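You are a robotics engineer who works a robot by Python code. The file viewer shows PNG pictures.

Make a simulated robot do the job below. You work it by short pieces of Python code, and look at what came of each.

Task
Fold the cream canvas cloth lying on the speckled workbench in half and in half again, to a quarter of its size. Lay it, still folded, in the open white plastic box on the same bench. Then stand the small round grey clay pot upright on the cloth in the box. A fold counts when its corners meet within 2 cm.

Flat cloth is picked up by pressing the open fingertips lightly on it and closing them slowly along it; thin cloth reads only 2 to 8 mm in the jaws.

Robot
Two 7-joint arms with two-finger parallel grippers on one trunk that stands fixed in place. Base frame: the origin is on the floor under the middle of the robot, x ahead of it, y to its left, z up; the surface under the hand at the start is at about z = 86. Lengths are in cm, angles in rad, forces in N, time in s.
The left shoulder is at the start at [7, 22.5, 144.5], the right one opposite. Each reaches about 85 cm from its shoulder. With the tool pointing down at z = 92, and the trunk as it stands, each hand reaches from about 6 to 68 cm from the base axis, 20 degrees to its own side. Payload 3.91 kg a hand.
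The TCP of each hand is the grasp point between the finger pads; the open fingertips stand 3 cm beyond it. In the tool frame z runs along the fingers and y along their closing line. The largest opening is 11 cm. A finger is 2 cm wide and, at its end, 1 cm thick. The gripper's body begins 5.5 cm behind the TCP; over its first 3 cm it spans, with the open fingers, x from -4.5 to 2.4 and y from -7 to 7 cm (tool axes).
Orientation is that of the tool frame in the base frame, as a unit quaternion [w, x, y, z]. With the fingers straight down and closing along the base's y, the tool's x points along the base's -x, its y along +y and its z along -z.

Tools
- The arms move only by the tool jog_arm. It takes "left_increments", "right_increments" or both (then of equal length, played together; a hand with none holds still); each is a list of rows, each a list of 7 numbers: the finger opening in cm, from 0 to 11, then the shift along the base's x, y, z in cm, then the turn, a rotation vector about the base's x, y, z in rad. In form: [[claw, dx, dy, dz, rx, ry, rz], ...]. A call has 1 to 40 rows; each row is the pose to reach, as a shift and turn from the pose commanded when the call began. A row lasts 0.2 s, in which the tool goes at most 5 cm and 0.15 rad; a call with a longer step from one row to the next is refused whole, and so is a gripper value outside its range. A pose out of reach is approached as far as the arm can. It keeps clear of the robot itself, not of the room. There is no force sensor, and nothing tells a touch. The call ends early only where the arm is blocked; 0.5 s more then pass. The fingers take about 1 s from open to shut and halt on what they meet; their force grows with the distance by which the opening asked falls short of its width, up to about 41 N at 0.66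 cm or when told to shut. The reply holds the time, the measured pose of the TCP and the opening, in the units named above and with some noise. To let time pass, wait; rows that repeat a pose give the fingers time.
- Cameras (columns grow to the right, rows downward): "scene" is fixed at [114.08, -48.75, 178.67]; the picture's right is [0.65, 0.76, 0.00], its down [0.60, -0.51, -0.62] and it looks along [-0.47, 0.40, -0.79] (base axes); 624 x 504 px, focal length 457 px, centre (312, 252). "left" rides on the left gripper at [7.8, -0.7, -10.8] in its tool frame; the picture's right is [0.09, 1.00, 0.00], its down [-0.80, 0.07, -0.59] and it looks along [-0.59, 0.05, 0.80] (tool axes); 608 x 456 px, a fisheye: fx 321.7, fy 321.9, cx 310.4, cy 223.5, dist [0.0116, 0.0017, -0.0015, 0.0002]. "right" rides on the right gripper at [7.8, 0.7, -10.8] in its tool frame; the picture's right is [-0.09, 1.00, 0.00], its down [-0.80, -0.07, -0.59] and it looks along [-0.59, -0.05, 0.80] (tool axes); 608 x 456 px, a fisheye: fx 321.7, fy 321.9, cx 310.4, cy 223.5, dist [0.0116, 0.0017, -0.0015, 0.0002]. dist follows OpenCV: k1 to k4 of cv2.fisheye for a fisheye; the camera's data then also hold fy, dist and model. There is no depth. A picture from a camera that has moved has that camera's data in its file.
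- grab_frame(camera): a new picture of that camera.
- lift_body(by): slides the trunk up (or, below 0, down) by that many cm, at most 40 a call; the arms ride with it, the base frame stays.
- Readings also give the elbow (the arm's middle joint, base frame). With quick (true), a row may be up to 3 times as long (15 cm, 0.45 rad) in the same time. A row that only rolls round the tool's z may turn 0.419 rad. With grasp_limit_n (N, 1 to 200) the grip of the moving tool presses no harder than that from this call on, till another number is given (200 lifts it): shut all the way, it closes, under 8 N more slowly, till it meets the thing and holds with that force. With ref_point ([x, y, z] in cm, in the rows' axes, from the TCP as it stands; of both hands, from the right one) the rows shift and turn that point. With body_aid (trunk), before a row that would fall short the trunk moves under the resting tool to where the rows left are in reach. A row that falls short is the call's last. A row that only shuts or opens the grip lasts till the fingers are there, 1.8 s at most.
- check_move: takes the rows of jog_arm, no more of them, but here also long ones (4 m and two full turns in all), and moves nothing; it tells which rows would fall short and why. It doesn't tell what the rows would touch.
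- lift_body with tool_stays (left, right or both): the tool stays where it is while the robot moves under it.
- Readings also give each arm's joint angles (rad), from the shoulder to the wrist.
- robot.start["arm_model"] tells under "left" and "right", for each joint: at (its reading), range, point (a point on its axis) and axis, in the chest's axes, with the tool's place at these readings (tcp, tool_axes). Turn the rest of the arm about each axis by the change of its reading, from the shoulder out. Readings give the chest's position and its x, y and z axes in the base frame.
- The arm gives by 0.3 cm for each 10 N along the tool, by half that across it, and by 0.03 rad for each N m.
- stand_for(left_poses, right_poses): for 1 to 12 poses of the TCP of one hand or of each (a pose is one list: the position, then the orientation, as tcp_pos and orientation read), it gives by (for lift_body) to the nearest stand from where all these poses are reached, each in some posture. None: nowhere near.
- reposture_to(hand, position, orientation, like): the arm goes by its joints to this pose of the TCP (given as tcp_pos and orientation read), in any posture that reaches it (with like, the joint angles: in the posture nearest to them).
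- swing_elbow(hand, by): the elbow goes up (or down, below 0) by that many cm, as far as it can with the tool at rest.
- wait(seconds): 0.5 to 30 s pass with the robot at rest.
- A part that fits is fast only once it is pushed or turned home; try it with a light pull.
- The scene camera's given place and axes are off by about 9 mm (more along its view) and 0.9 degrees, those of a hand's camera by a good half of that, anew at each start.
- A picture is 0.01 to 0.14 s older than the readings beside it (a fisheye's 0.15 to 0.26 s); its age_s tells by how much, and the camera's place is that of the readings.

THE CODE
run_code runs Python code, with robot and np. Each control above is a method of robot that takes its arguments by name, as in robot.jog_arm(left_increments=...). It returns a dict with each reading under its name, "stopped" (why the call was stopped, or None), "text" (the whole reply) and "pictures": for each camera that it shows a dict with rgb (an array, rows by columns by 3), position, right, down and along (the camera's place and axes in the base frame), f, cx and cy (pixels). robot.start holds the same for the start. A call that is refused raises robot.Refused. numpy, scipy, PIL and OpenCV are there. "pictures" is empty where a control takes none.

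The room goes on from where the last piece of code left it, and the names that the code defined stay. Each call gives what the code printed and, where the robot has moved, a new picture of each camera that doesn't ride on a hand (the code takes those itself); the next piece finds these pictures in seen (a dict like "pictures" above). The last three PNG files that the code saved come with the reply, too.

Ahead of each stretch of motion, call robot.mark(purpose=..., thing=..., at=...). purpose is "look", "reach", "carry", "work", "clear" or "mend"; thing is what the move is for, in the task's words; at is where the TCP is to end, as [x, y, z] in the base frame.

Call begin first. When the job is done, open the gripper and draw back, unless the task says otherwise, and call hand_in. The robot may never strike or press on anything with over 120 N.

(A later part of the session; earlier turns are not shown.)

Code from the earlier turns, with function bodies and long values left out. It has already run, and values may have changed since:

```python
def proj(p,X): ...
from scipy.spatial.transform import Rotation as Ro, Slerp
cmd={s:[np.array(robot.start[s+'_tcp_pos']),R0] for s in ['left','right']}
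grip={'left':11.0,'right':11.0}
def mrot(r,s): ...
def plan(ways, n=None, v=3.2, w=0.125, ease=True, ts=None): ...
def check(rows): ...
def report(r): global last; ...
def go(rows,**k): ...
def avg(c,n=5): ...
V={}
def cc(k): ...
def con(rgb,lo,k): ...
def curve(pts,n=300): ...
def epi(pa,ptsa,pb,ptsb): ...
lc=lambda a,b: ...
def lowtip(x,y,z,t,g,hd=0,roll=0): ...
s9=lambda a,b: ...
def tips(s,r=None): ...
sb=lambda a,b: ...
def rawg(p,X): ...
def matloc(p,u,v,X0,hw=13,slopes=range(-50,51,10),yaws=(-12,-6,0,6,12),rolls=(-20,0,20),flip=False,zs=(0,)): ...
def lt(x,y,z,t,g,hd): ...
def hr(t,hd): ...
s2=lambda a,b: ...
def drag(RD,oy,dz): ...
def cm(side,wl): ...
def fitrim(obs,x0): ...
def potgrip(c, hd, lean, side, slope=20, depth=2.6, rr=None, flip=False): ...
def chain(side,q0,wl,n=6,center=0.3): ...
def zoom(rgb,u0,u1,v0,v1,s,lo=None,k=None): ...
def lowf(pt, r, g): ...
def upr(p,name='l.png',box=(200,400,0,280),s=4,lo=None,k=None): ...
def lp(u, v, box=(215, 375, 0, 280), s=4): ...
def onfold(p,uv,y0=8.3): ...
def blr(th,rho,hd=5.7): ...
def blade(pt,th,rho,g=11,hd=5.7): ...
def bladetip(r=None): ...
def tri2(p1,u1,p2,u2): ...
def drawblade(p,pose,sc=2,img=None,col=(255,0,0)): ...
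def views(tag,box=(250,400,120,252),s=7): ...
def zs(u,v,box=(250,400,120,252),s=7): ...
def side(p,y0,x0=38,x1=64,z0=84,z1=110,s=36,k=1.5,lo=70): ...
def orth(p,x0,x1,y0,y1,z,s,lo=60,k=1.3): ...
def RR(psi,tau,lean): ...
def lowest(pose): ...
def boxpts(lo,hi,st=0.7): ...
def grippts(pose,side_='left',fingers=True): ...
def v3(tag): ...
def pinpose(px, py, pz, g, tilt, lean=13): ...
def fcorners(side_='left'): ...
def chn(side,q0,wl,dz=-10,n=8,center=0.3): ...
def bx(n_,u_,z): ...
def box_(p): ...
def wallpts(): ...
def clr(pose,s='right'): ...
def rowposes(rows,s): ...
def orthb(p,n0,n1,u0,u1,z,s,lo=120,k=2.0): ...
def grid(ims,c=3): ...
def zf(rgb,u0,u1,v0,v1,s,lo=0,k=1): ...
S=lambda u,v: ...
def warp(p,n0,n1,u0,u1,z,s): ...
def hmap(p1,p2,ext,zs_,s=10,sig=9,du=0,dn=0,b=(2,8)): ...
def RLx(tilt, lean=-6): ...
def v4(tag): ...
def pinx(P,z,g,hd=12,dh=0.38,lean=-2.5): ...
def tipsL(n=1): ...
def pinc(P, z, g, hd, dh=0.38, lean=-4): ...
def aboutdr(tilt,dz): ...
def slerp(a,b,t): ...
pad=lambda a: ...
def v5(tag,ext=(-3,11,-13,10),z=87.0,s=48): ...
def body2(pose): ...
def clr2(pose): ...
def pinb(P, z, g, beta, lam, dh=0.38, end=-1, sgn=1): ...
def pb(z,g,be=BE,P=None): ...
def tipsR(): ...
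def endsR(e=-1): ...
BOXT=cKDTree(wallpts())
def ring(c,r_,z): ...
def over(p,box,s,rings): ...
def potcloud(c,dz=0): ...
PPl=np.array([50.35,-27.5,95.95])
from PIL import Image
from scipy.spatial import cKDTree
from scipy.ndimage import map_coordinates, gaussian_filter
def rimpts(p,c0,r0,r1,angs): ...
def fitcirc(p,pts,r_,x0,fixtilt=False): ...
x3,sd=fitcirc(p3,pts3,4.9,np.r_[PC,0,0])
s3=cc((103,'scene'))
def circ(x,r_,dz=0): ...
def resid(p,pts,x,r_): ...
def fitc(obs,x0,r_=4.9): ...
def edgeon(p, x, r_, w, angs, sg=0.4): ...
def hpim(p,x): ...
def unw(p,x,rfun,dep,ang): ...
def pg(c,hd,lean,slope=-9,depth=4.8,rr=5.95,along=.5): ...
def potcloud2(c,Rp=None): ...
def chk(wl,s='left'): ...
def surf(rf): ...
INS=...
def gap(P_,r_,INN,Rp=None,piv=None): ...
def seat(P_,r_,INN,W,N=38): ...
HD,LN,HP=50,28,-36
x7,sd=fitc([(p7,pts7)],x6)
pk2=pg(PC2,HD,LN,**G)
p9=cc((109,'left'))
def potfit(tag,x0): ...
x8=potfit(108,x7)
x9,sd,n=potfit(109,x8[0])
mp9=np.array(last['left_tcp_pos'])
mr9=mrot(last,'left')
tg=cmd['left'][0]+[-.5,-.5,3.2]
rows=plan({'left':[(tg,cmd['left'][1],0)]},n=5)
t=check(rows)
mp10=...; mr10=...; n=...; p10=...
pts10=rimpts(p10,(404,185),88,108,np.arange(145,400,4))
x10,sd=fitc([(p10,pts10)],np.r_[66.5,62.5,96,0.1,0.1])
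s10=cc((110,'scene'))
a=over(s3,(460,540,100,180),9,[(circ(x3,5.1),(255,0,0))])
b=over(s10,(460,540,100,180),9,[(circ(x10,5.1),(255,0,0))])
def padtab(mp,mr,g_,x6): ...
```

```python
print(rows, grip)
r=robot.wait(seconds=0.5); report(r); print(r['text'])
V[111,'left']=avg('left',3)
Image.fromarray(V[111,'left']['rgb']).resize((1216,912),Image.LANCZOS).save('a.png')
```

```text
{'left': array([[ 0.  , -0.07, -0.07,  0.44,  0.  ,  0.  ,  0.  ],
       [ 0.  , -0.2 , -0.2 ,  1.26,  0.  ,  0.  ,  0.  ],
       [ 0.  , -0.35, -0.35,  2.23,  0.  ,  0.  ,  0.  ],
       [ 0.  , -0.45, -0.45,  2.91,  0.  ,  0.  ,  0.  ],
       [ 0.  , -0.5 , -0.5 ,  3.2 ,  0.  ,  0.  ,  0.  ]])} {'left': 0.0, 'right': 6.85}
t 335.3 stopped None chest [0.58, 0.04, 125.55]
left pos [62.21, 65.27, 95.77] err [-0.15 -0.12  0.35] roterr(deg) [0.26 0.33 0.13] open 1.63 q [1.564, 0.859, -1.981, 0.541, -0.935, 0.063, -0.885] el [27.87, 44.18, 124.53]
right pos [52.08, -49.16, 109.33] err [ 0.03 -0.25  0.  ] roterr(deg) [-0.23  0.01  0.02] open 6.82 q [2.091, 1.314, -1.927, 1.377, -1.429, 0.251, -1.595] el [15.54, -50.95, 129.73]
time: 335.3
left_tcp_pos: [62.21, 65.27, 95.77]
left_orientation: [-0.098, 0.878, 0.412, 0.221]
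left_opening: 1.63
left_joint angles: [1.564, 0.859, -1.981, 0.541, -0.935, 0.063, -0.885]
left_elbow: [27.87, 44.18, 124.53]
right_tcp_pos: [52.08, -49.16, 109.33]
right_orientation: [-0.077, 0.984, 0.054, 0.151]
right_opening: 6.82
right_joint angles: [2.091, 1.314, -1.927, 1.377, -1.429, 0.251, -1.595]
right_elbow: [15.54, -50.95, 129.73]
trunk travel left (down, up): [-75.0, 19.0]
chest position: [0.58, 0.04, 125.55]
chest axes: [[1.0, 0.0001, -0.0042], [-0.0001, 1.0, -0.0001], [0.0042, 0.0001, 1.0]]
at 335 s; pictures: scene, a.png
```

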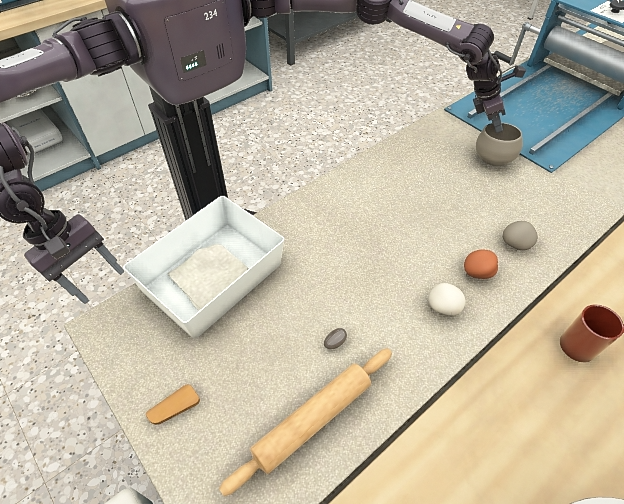

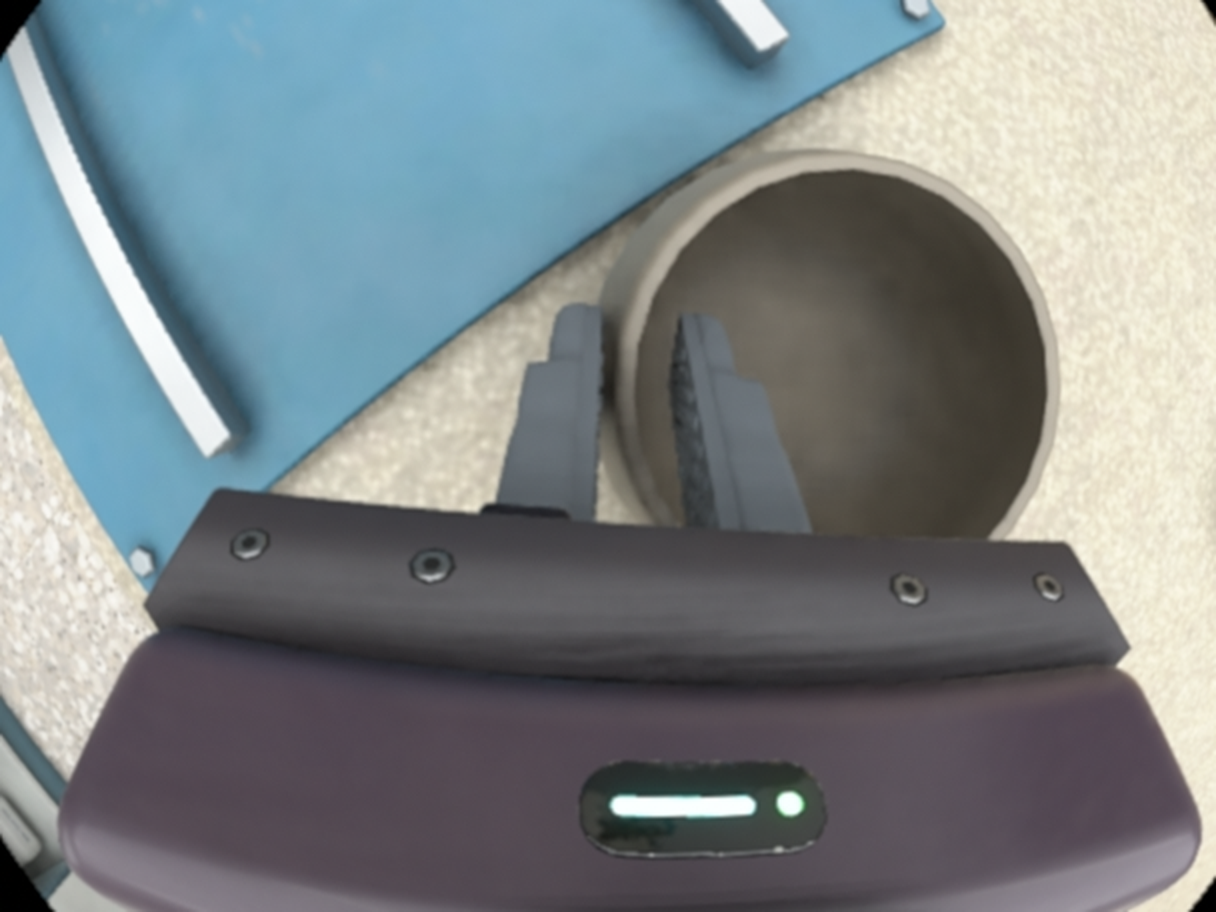

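```python
p11=cc((111,'left')); mp11=np.array(last['left_tcp_pos']); mr11=mrot(last,'left')
pts11=rimpts(p11,(421,187),90,112,np.arange(150,400,4)); x11,sd=fitc([(p11,pts11)],x10); print(x11,sd,np.degrees(x11[3:]))
padtab(mp11,mr11,1.63,x11)
PC2=np.r_[x11[:2],95.0]; POT=cKDTree(potcloud2(PC2))
G=dict(slope=-3,depth=5.1,rr=5.3,along=.25)
pk2=pg(PC2,HD,LN,**G); off=np.array([.2,.12,-.25])
for k,INN in INS.items():
    P_,r_=pg([0,0,0],0,LN,**G); g,i,o=gap(P_,r_,INN); print('   ',k,'g0 %.2f mid %.2f'%(g,(i[1]+o[1])/2),' | '.join(seat(P_,r_,INN,W) for W in(4,10,20)))
rows=plan({'left':[(pk2[0]+off,pk2[1],5.6)]},n=5); rows['left'][:,0]=5.6
rows['left']=np.vstack([[5.6,0,0,0,0,0,0],rows['left']])
cl=[round(float(POT.query(grippts((p_-off,r_,g__)))[0].min()),1) for p_,r_,g__ in rowposes(rows,'left')]; print(cl); t=check(rows)
```

```text
[66.47 62.92 95.44 -0.06 -0.1 ] 0.18273782268354782 [-3.5 -5.7]
outer -1 (5.86,-2.13) (5.82,-1.24) (5.81,-0.36) (5.85, 0.53) (5.92, 1.42) (6.02, 2.30) (6.16, 3.19)
outer 0 (5.81,-1.68) (5.70,-0.79) (5.62, 0.10) (5.59, 0.98) (5.59, 1.87) (5.63, 2.75) (5.71, 3.64)
outer 1 (5.90,-1.22) (5.72,-0.34) (5.57, 0.55) (5.46, 1.43) (5.39, 2.32) (5.36, 3.21) (5.37, 4.09)
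inner -1 (4.24,-2.30) (4.22,-1.41) (4.25,-0.53) (4.33, 0.36) (4.46, 1.25) (4.63, 2.13) (4.84, 3.02)
inner 0 (4.19,-1.85) (4.08,-0.96) (4.01,-0.07) (4.00, 0.81) (4.04, 1.70) (4.13, 2.58) (4.27, 3.47)
inner 1 (4.33,-1.40) (4.13,-0.51) (3.96, 0.38) (3.84, 1.26) (3.78, 2.15) (3.77, 3.03) (3.82, 3.92)
lowest [64.1  64.46 86.04]
    cone g0 3.02 mid -0.00 tiltH  -3.0 tiltN   0.0 yaw   0.7 g 2.86 out(-0.5,2.6) | tiltH  -1.6 tiltN  -0.0 yaw  -0.2 g 2.88 out(-0.5,2.5) | tiltH  10.5 tiltN  -1.2 yaw  -8.1 g 3.28 out(-1.0,2.7)
    bowl g0 3.13 mid 0.05 tiltH   0.8 tiltN   0.0 yaw   0.1 g 3.10 out(-0.5,2.5) | tiltH   3.0 tiltN  -0.1 yaw  -1.2 g 3.12 out(-0.6,2.4) | tiltH  10.0 tiltN  -0.8 yaw  -6.0 g 3.35 out(-1.0,2.9)
    cyl g0 3.07 mid 0.03 tiltH  -3.0 tiltN  -0.1 yaw  -3.0 g 2.68 out(-0.3,1.6) | tiltH  -3.0 tiltN  -0.1 yaw  -3.0 g 2.68 out(-0.8,2.5) | tiltH  10.3 tiltN  -1.6 yaw -11.0 g 3.16 out(-1.0,2.4)
    thin g0 3.01 mid -0.00 tiltH  -8.5 tiltN   0.4 yaw -19.3 g 1.44 out(-1.0,0.7) | tiltH  -8.2 tiltN   0.4 yaw -19.6 g 1.45 out(-1.0,0.7) | tiltH  -4.9 tiltN  -0.2 yaw -22.8 g 1.56 out(-1.0,1.1)
[1.2, 1.2, 1.1, 1.2, 1.0, 0.9]
6 rows: every row is in reach
at 335 s; pictures: scene
```

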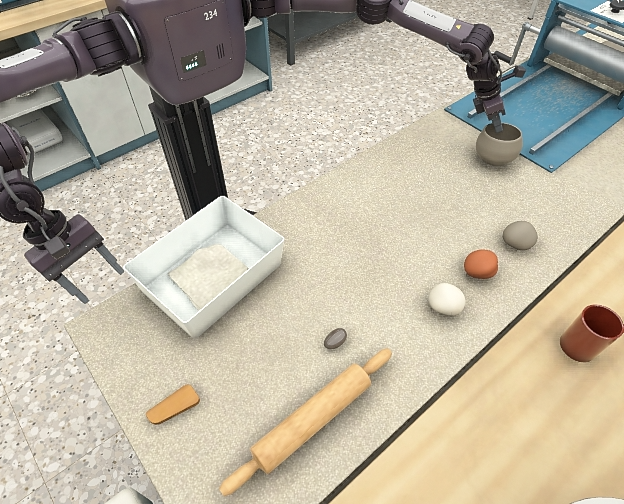

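```python
robot.mark(purpose='mend',thing='small round grey clay pot',at=list(pg([67.36,62.37,95],HD,LN,**G)[0]))
r=go({'left':np.array([[5.8,0,0,0,0,0,0]])})
V[112,'left']=avg('left',4); p12=cc((112,'left'))
x12,sd,n=potfit(112,np.array([67.3,62.4,95,0,0])); print(x12,sd,n,np.degrees(x12[3:]))
Image.fromarray(over(p12,(0,608,0,456),2,[(circ(x12,4.9),(0,255,0))])).save('a.png')
PC2=np.r_[x12[:2],95.0]; POT=cKDTree(potcloud2(PC2))
pk2=pg(PC2,HD,LN,**G); off=np.array([.18,.12,-.25])
rows=plan({'left':[(pk2[0]+off,pk2[1],5.2)]},n=5)
cl=[round(float(POT.query(grippts((p_-off,r_,g__)))[0].min()),1) for p_,r_,g__ in rowposes(rows,'left')]; print(cl); t=check(rows); print(rows)
```

```text
t 337.6 stopped None chest [0.6, 0.03, 125.55]
left pos [62.23, 65.25, 95.73] err [-0.13 -0.14  0.31] roterr(deg) [ 0.02  0.13 -0.1 ] open 5.83 q [1.562, 0.859, -1.979, 0.541, -0.932, 0.066, -0.885] el [27.87, 44.18, 124.53]
right pos [52.08, -49.18, 109.32] err [ 0.03 -0.27 -0.01] roterr(deg) [-0.23  0.01  0.02] open 6.82 q [2.091, 1.316, -1.927, 1.379, -1.429, 0.251, -1.595] el [15.58, -51.23, 129.4]
[67.39 62.32 94.96  0.    0.  ] 0.1517173140871414 61 [0.22 0.03]
[1.3, 1.2, 1.0, 0.8, 0.7]
5 rows: every row is in reach
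{'left': array([[ 5.72,  0.11, -0.03, -0.43, -0.  , -0.  ,  0.  ],
       [ 5.56,  0.31, -0.07, -1.23, -0.01, -0.01,  0.  ],
       [ 5.38,  0.54, -0.13, -2.18, -0.02, -0.02,  0.  ],
       [ 5.25,  0.71, -0.17, -2.84, -0.02, -0.02,  0.  ],
       [ 5.2 ,  0.78, -0.19, -3.12, -0.02, -0.03,  0.  ]])}
at 338 s; pictures: scene, a.png
```

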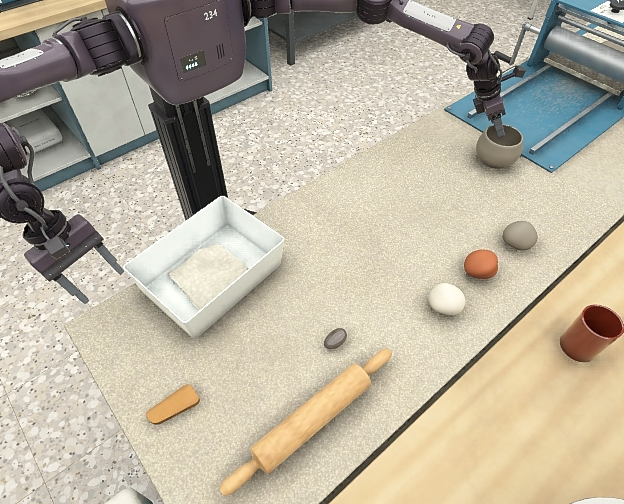

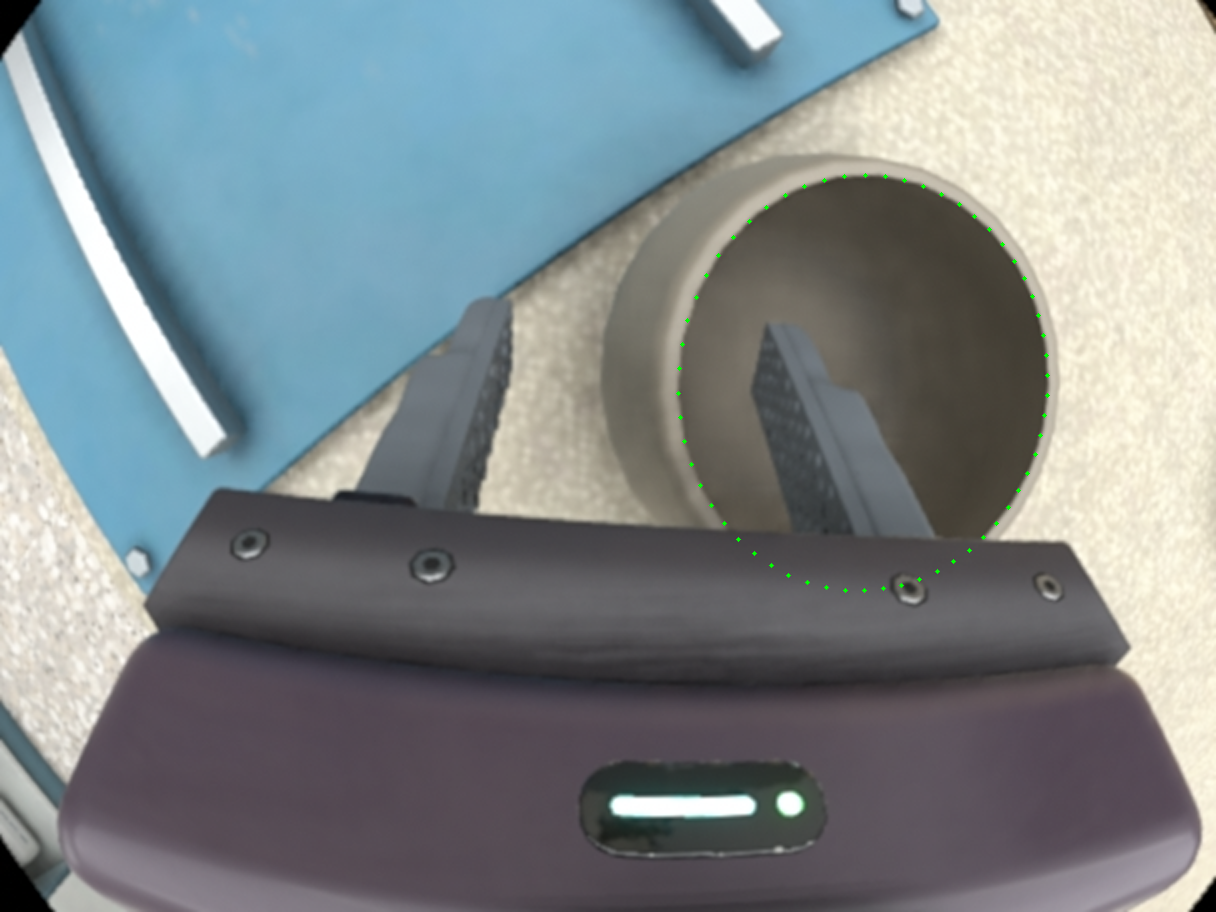

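```python
a=rows['left'].copy(); a[:,0]=[5.8,5.8,5.6,5.4,5.2]; b=a[-1].copy(); b[0]=0
rows={'left':np.vstack([a,b])}; t=check(rows)
if 'every row' in t:
    robot.mark(purpose='reach',thing='small round grey clay pot',at=list(pk2[0]))
    r=go(rows,grasp_limit_n=200); print('to target',np.array(r['left_tcp_pos'])-pk2[0])
    V[113,'left']=avg('left',4); p13=cc((113,'left')); mp13=np.array(r['left_tcp_pos']); mr13=mrot(r,'left')
    x13,sd,n=potfit(113,x12); print(x13,sd,n,np.degrees(x13[3:])); padtab(mp13,mr13,r['left_opening'],x13)
    Image.fromarray(over(p13,(0,608,0,456),2,[(circ(x13,4.9),(0,255,0))])).save('a.png')
```

```text
6 rows: every row is in reach
t 339.8 stopped None chest [0.63, 0.02, 125.55]
left pos [63.13, 65.1, 92.55] err [-0.01 -0.11  0.25] roterr(deg) [ 0.21  0.07 -0.  ] open 3.04 q [1.459, 0.78, -1.965, 0.396, -0.853, 0.148, -0.878] el [29.4, 42.38, 122.09]
right pos [52.08, -49.2, 109.31] err [ 0.03 -0.29 -0.02] roterr(deg) [-0.23  0.01  0.02] open 6.82 q [2.091, 1.316, -1.927, 1.379, -1.429, 0.25, -1.595] el [15.58, -51.23, 129.4]
to target [ 0.17  0.01 -0.  ]
[67.21 62.14 95.04 -0.   -0.01] 0.14607502586331408 51 [-0.11 -0.59]
outer -1 (6.45,-5.62) (6.49,-4.73) (6.57,-3.85) (6.67,-2.97) (6.81,-2.08) (6.98,-1.20) (7.17,-0.31)
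outer 0 (6.55,-5.15) (6.53,-4.27) (6.54,-3.38) (6.58,-2.50) (6.66,-1.62) (6.77,-0.73) (6.91, 0.15)
outer 1 (6.76,-4.68) (6.68,-3.80) (6.63,-2.92) (6.61,-2.03) (6.63,-1.15) (6.68,-0.27) (6.76, 0.62)
inner -1 (3.41,-5.50) (3.46,-4.61) (3.57,-3.73) (3.73,-2.84) (3.95,-1.96) (4.20,-1.08) (4.49,-0.19)
inner 0 (3.58,-5.03) (3.51,-4.15) (3.50,-3.26) (3.55,-2.38) (3.67,-1.49) (3.83,-0.61) (4.05, 0.27)
inner 1 (3.94,-4.56) (3.77,-3.68) (3.65,-2.80) (3.59,-1.91) (3.59,-1.03) (3.65,-0.14) (3.77, 0.74)
lowest [63.48 62.86 86.  ]
at 340 s; pictures: scene, a.png
```

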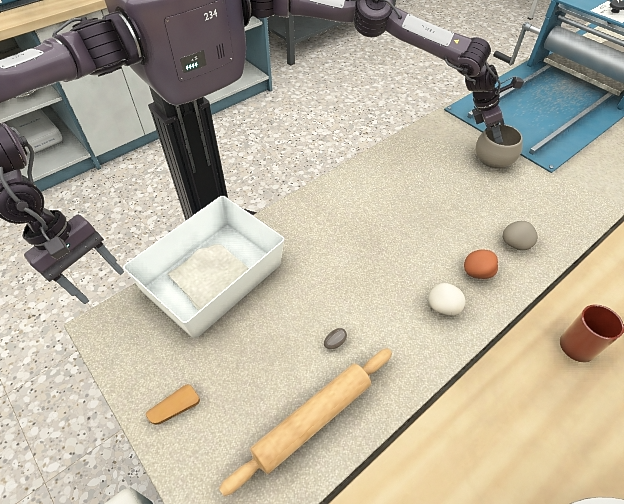

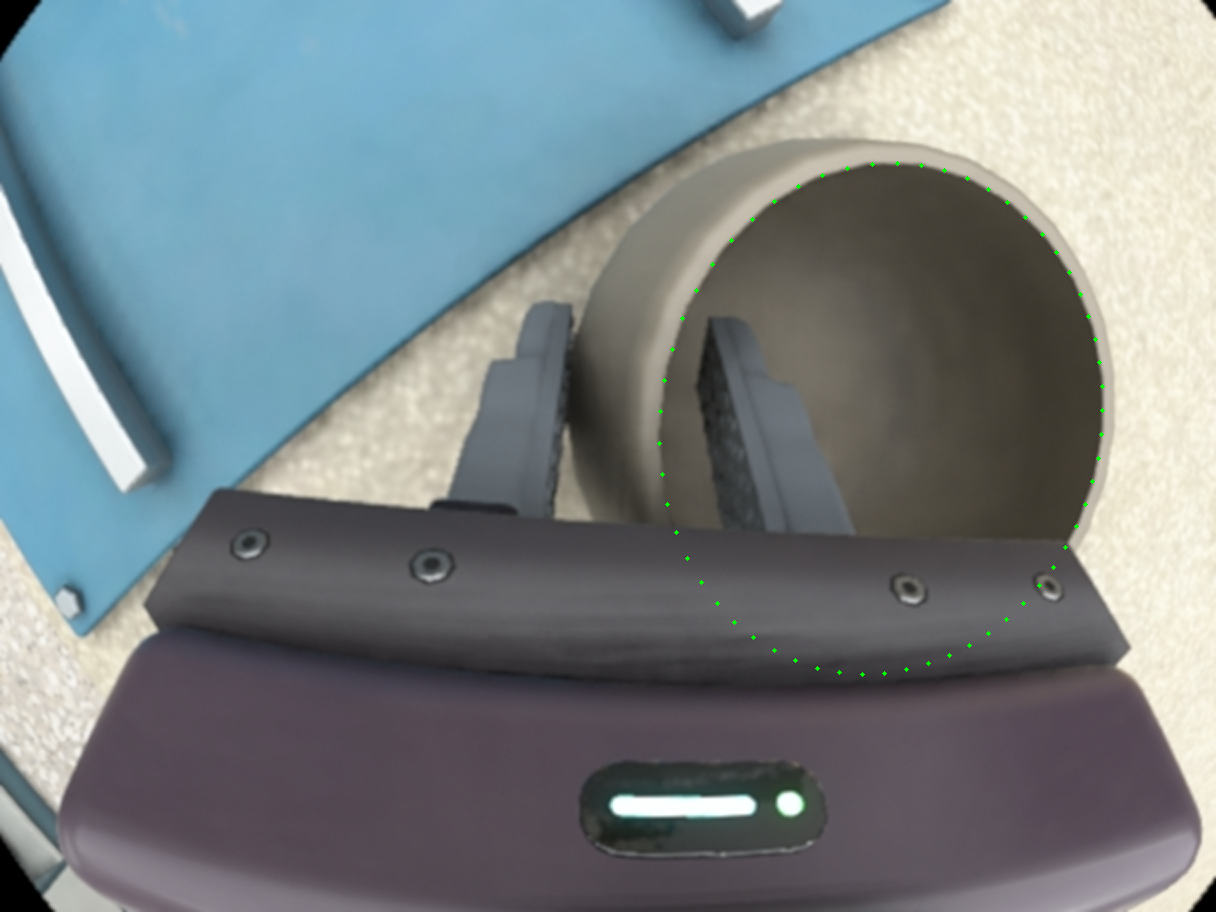

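```python
tg=cmd['left'][0]+[-.3,-.3,2.0]
rows=plan({'left':[(tg,cmd['left'][1],0)]},n=5); t=check(rows)
def held(tag,xref,mpref,mrref):
    # fit the rim, starting from where it would be if it rode rigidly with the hand
    mp=np.array(last['left_tcp_pos']); mr=mrot(last,'left'); dR=mr*mrref.inv()
    ax=dR.apply(Ro.from_rotvec([xref[3],xref[4],0]).apply([0,0,1])); x0=np.r_[mp+dR.apply(xref[:3]-mpref),-ax[1],ax[0]]
    x,sd,n=potfit(tag,x0); print('rim',x[:3],'tilt',np.degrees(x[3:]),'sd %.2f'%sd,n,'slip',x[:3]-x0[:3],np.degrees(x[3:]-x0[3:]))
    return x,mp,mr
if 'every row' in t:
    robot.mark(purpose='carry',thing='small round grey clay pot',at=list(tg))
    r=go(rows)
    V[114,'left']=avg('left',4); p14=cc((114,'left'))
    x14,mp14,mr14=held(114,x13,mp13,mr13)
    Image.fromarray(over(p14,(0,608,0,456),2,[(circ(x14,4.9),(0,255,0))])).save('a.png')
```

```text
5 rows: every row is in reach
t 341.4 stopped None chest [0.64, 0.07, 125.46]
left pos [62.68, 64.85, 94.52] err [-0.16 -0.06  0.22] roterr(deg) [-0.03  0.39 -0.19] open 3.04 q [1.529, 0.864, -1.946, 0.545, -0.901, 0.07, -0.873] el [27.85, 43.9, 123.9]
right pos [52.11, -49.12, 109.43] err [ 0.06 -0.21  0.1 ] roterr(deg) [-0.23  0.01  0.02] open 6.82 q [2.091, 1.316, -1.927, 1.379, -1.429, 0.25, -1.595] el [15.58, -51.23, 129.4]
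rim [66.71 61.78 96.87] tilt [-0.22 -0.39] sd 0.17 52 slip [-0.06 -0.11 -0.13] [ 0.13 -0.12]
at 341 s; pictures: scene, a.png
```

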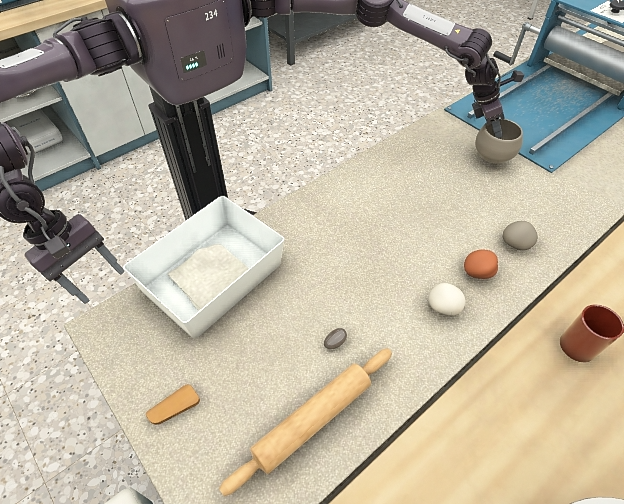

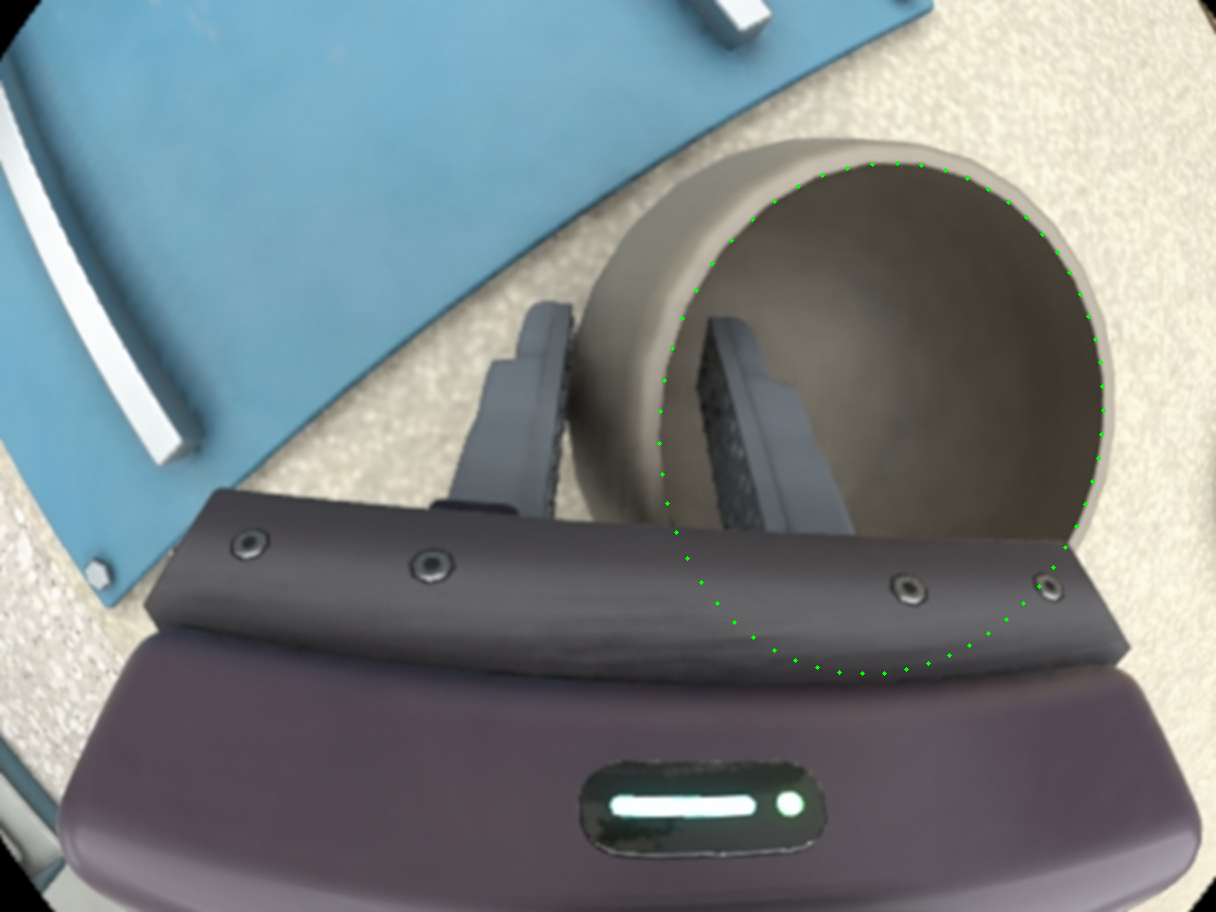

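```python
relp=cmd['left'][0]-x14[:3]; R0=cmd['left'][1]
def hp_(c,hd):
    Rz=Ro.from_euler('z',hd-HD,degrees=True); return (np.array(c,float)+Rz.apply(relp),Rz*R0,0)
way=[hp_([63.5,50,99.5],42),hp_([59.5,27,102],20),hp_([55.5,3,107.5],-6),hp_([52,-17,108],-27),hp_([50.45,-26.8,104.5],HP),hp_([50.35,-27.5,100.5],HP)]
rows=plan({'left':way},v=3.1); rows['left'][:,0]=0
t=check(rows)
rp=rowposes(rows,'left'); o=[]
for P_,r_,g__ in rp:
    c=P_-(r_*R0.inv()).apply(relp); o.append((round(c[1]),round(c[2],1),round(float(BOXT.query(potcloud2(c)[::7])[0].min()),1),round(float(BOXT.query(grippts((P_,r_,3.1)))[0].min()),1)))
print([tuple(float(z) for z in a) for a in o])
RH=cKDTree(grippts((cmd['right'][0],cmd['right'][1],6.85),'right'))
print('right hand',RH.query(grippts((*rp[-1][:2],3.1)))[0].min(),RH.query(potcloud2([50.35,-27.5,104]))[0].min())
print(chk([w[:2] for w in way]+[hp_(PPl,HP)[:2]]))
```

```text
33 rows: every row is in reach
[(60.0, 97.2, 65.4, 64.4), (58.0, 97.9, 62.8, 62.5), (55.0, 98.6, 59.7, 60.1), (52.0, 99.2, 56.6, 57.4), (49.0, 99.7, 53.6, 54.7), (46.0, 100.0, 50.4, 51.9), (43.0, 100.4, 47.3, 49.2), (40.0, 100.7, 44.1, 46.5), (37.0, 100.9, 41.0, 43.8), (33.0, 101.2, 37.8, 41.0), (30.0, 101.6, 34.7, 38.3), (27.0, 102.0, 31.6, 35.6), (24.0, 102.5, 28.6, 33.0), (21.0, 103.2, 25.7, 30.6), (18.0, 104.1, 22.8, 28.4), (15.0, 105.0, 20.0, 26.3), (12.0, 105.8, 17.3, 24.3), (9.0, 106.6, 14.7, 22.4), (7.0, 107.1, 12.3, 20.4), (4.0, 107.5, 9.8, 17.7), (1.0, 107.6, 7.4, 15.1), (-2.0, 107.7, 5.2, 12.5), (-5.0, 107.8, 3.4, 10.0), (-8.0, 107.9, 2.6, 7.9), (-11.0, 107.9, 2.7, 6.5), (-14.0, 108.0, 2.7, 6.1), (-17.0, 108.0, 3.0, 5.9), (-20.0, 107.7, 4.5, 6.1), (-23.0, 106.8, 4.6, 6.0), (-26.0, 105.5, 4.4, 5.3), (-27.0, 103.8, 4.0, 4.2), (-27.0, 101.6, 3.6, 3.4), (-27.0, 100.5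, 3.5, 3.4)]
right hand 15.978136727068582 11.512876025558526
every row is in reach
at 341 s; pictures: scene
```

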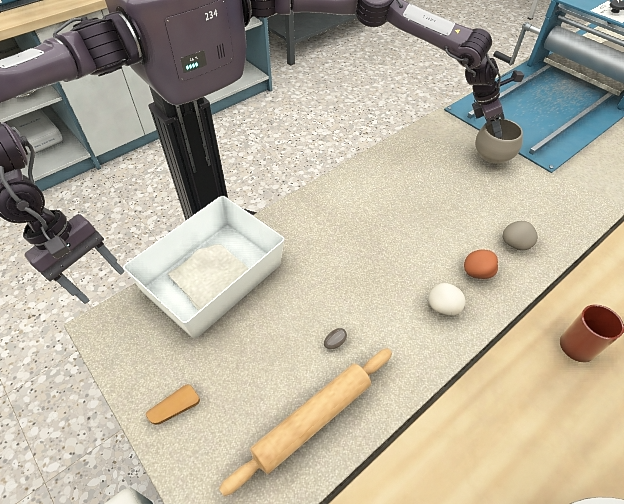

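```python
V[114,'right']=avg('right',6)
robot.mark(purpose='carry',thing='small round grey clay pot',at=list(way[-1][0]))
r=go(rows)
V[115,'left']=avg('left',4); V[115,'right']=avg('right',6); p15=cc((115,'left'))
x15,mp15,mr15=held(115,x14,mp14,mr14)
Image.fromarray(over(p15,(0,608,0,456),2,[(circ(x15,4.9),(0,255,0))])).save('a.png')
Image.fromarray(over(cc((115,'right')),(0,608,0,456),2,[(ring(x15,3.9,87),(255,0,0)),(circ(x15,5.2),(0,255,0))])).save('b.png')
```

```text
t 348.9 stopped None chest [0.52, -0.37, 125.34]
left pos [53.04, -23.61, 98.05] err [-0.16 -0.19  0.11] roterr(deg) [-0.26 -0.26  0.17] open 3.04 q [1.637, -0.284, -1.799, 1.065, -0.981, -0.129, -0.815] el [35.35, 12.33, 126.97]
right pos [52.02, -49.26, 109.2] err [-0.03 -0.35 -0.13] roterr(deg) [-0.12  0.02  0.04] open 6.82 q [2.117, 1.312, -1.955, 1.389, -1.426, 0.255, -1.585] el [15.41, -51.15, 129.77]
rim [ 50.42 -27.81 100.65] tilt [-1.21 -0.06] sd 0.15 51 slip [0.15 0.02 0.22] [-0.15  0.06]
at 349 s; pictures: scene, a.png, b.png
```

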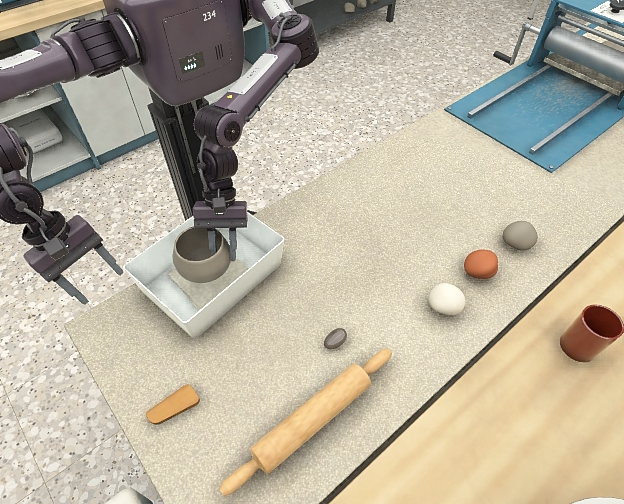

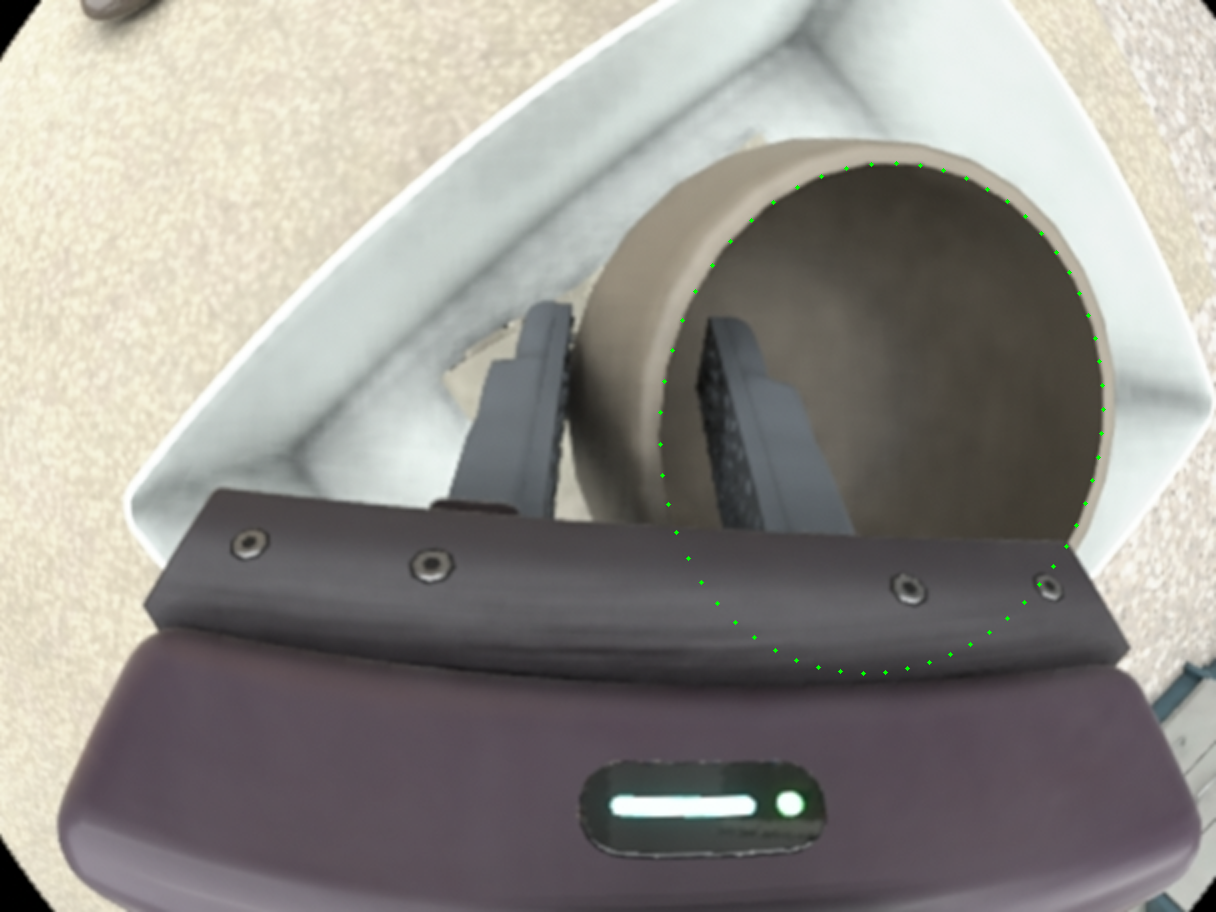

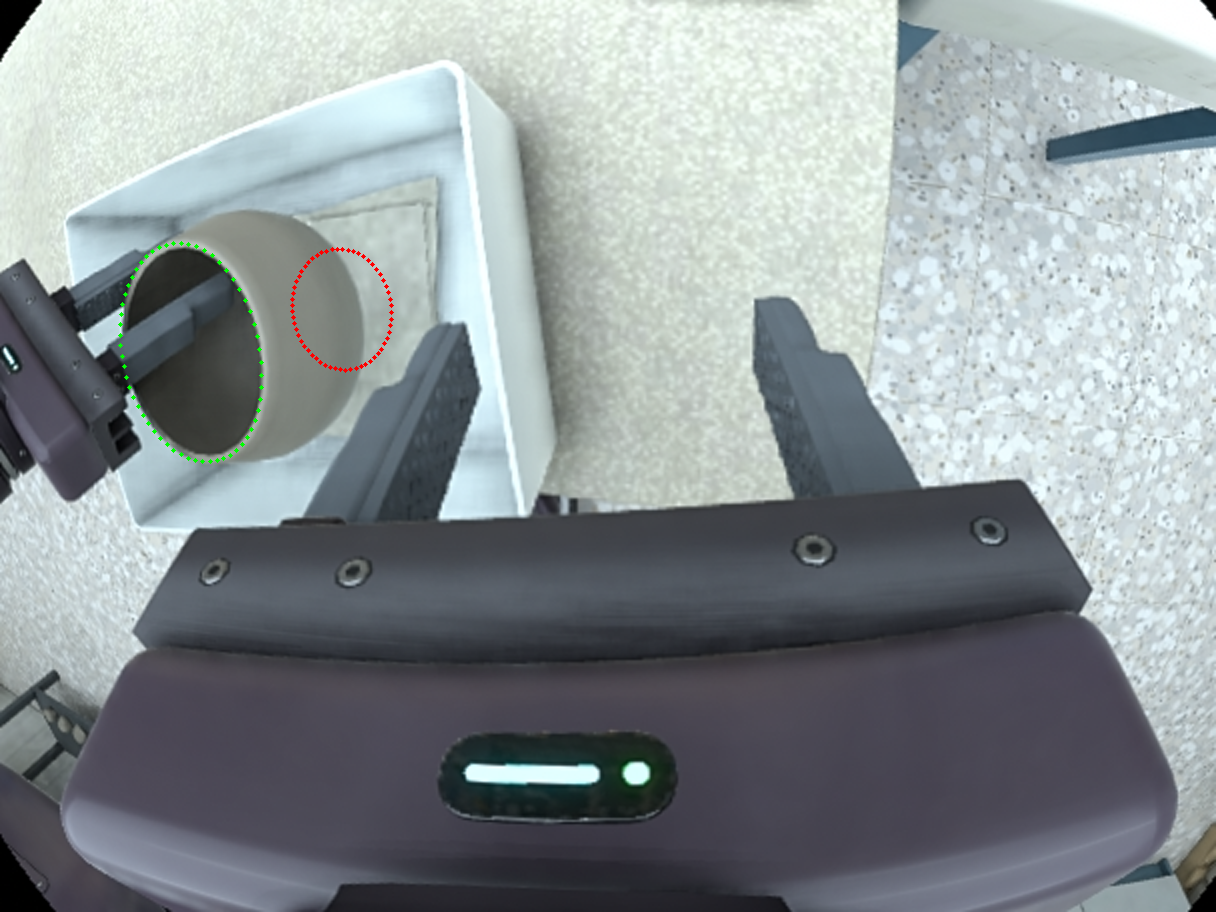

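```python
cnow=np.array([50.38,-27.81,100.55]); dR=Ro.from_rotvec([np.radians(1.1),0,0]); relq=dR.apply(cmd['left'][0]-cnow); Rq=dR*cmd['left'][1]
tgt=np.array([50.3,-27.5,96.0])
way=[(tgt+[0,0,1.6]+relq,Rq,0),(tgt+relq,Rq,0)]
rows=plan({'left':way},ts=[3,4],n=8); rows['left'][:,0]=0; print(rows['left']); t=check(rows)
print('box clr',BOXT.query(grippts((*way[-1][:2],5.5)))[0].min())
if 'every row' in t:
    robot.mark(purpose='carry',thing='small round grey clay pot',at=list(way[-1][0]))
    r=go(rows)
    V[116,'left']=avg('left',4); V[116,'right']=avg('right',6); p16=cc((116,'left'))
    x16,mp16,mr16=held(116,x15,mp15,mr15)
    Image.fromarray(over(p16,(0,608,0,456),2,[(circ(x16,4.9),(0,255,0))])).save('a.png')
    Image.fromarray(np.hstack([zf(V[114,'right']['rgb'],60,260,60,260,4),zf(V[116,'right']['rgb'],60,260,60,260,4)])).save('b.png')
```

```text
[[ 0.   -0.02  0.09 -0.59  0.    0.    0.  ]
 [ 0.   -0.05  0.24 -1.61  0.01  0.    0.  ]
 [ 0.   -0.08  0.35 -2.58  0.02  0.    0.  ]
 [ 0.   -0.08  0.36 -3.24  0.02  0.    0.  ]
 [ 0.   -0.08  0.36 -3.81  0.02  0.    0.  ]
 [ 0.   -0.08  0.36 -4.24  0.02  0.    0.  ]
 [ 0.   -0.08  0.36 -4.43  0.02  0.    0.  ]
 [ 0.   -0.08  0.36 -4.47  0.02  0.    0.  ]]
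8 rows: every row is in reach
box clr 2.2596911937523285
t 350.7 stopped None chest [0.52, -0.37, 125.35]
left pos [53.04, -23.03, 93.74] err [-0.08  0.03  0.27] roterr(deg) [-0.05 -0.07  0.08] open 3.04 q [1.56, -0.311, -1.868, 1.009, -0.929, -0.15, -0.848] el [35.13, 11.37, 124.72]
right pos [52.02, -49.24, 109.21] err [-0.03 -0.33 -0.12] roterr(deg) [-0.12  0.02  0.04] open 6.82 q [2.117, 1.312, -1.955, 1.389, -1.426, 0.255, -1.583] el [15.41, -51.15, 129.77]
rim [ 50.4  -27.47  96.18] tilt [ 0.63 -0.29] sd 0.18 48 slip [-0.02 -0.18 -0.07] [ 0.52 -0.41]
at 351 s; pictures: scene, a.png, b.png
```

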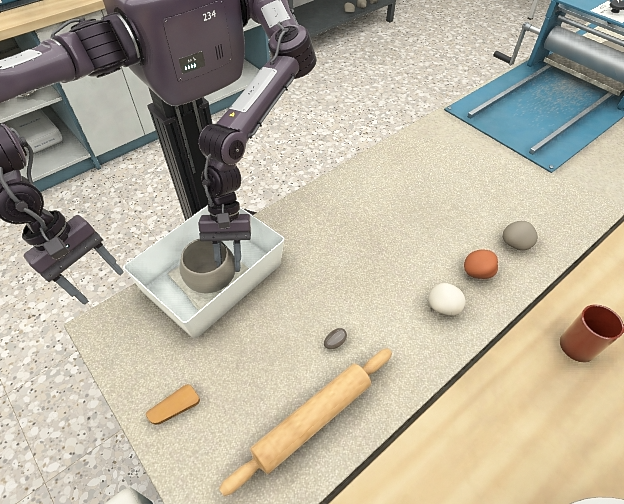

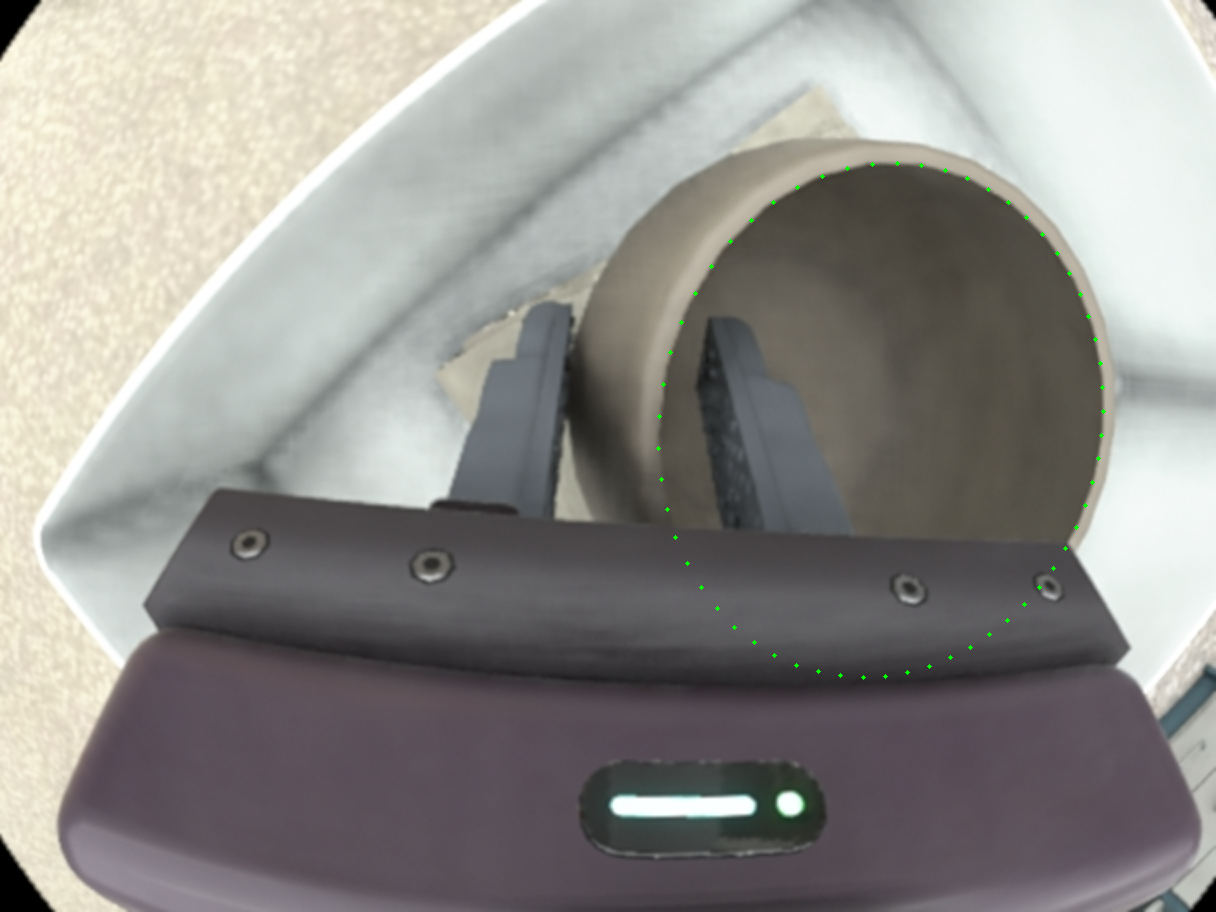

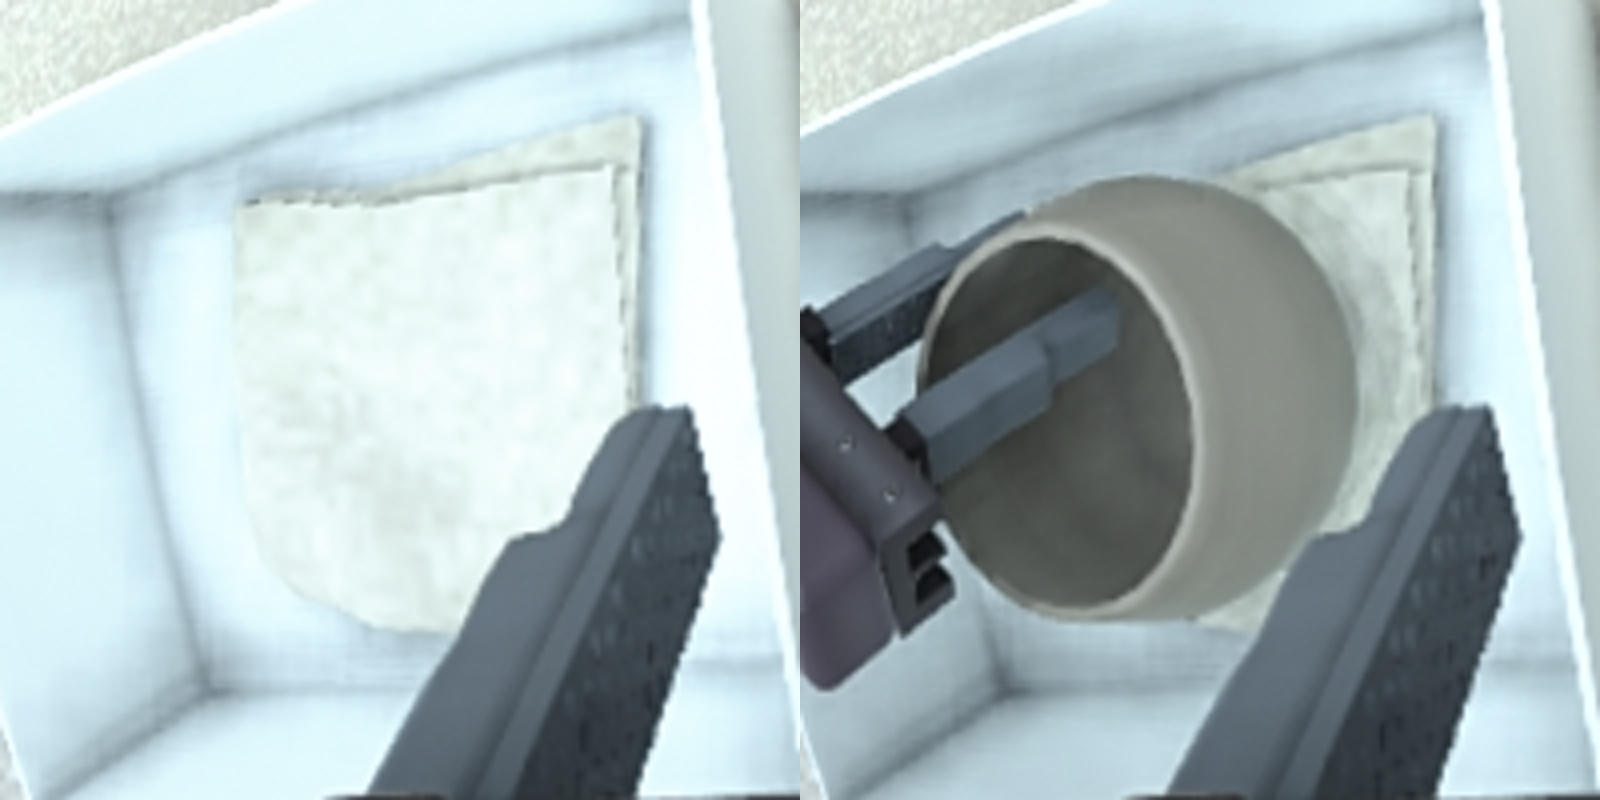

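```python
ims=[]
for tag in(102,114,115,116):
    p=cc((tag,'right')); a=orthb(p,2,9,-11,-4,86.8,70,150,2.6); ims.append(np.array(a))
print(ims[0].shape)
Image.fromarray(np.vstack([np.hstack(ims[:2]),np.hstack(ims[2:])])).save('a.png')
Image.fromarray(np.hstack([np.clip((zf(V[t_,'right']['rgb'],190,230,80,120,12).astype(float)-150)*2.5,0,255).astype(np.uint8) for t_ in(114,115,116)])).save('b.png')
```

```text
(490, 490, 3)
at 351 s; pictures: a.png, b.png
```

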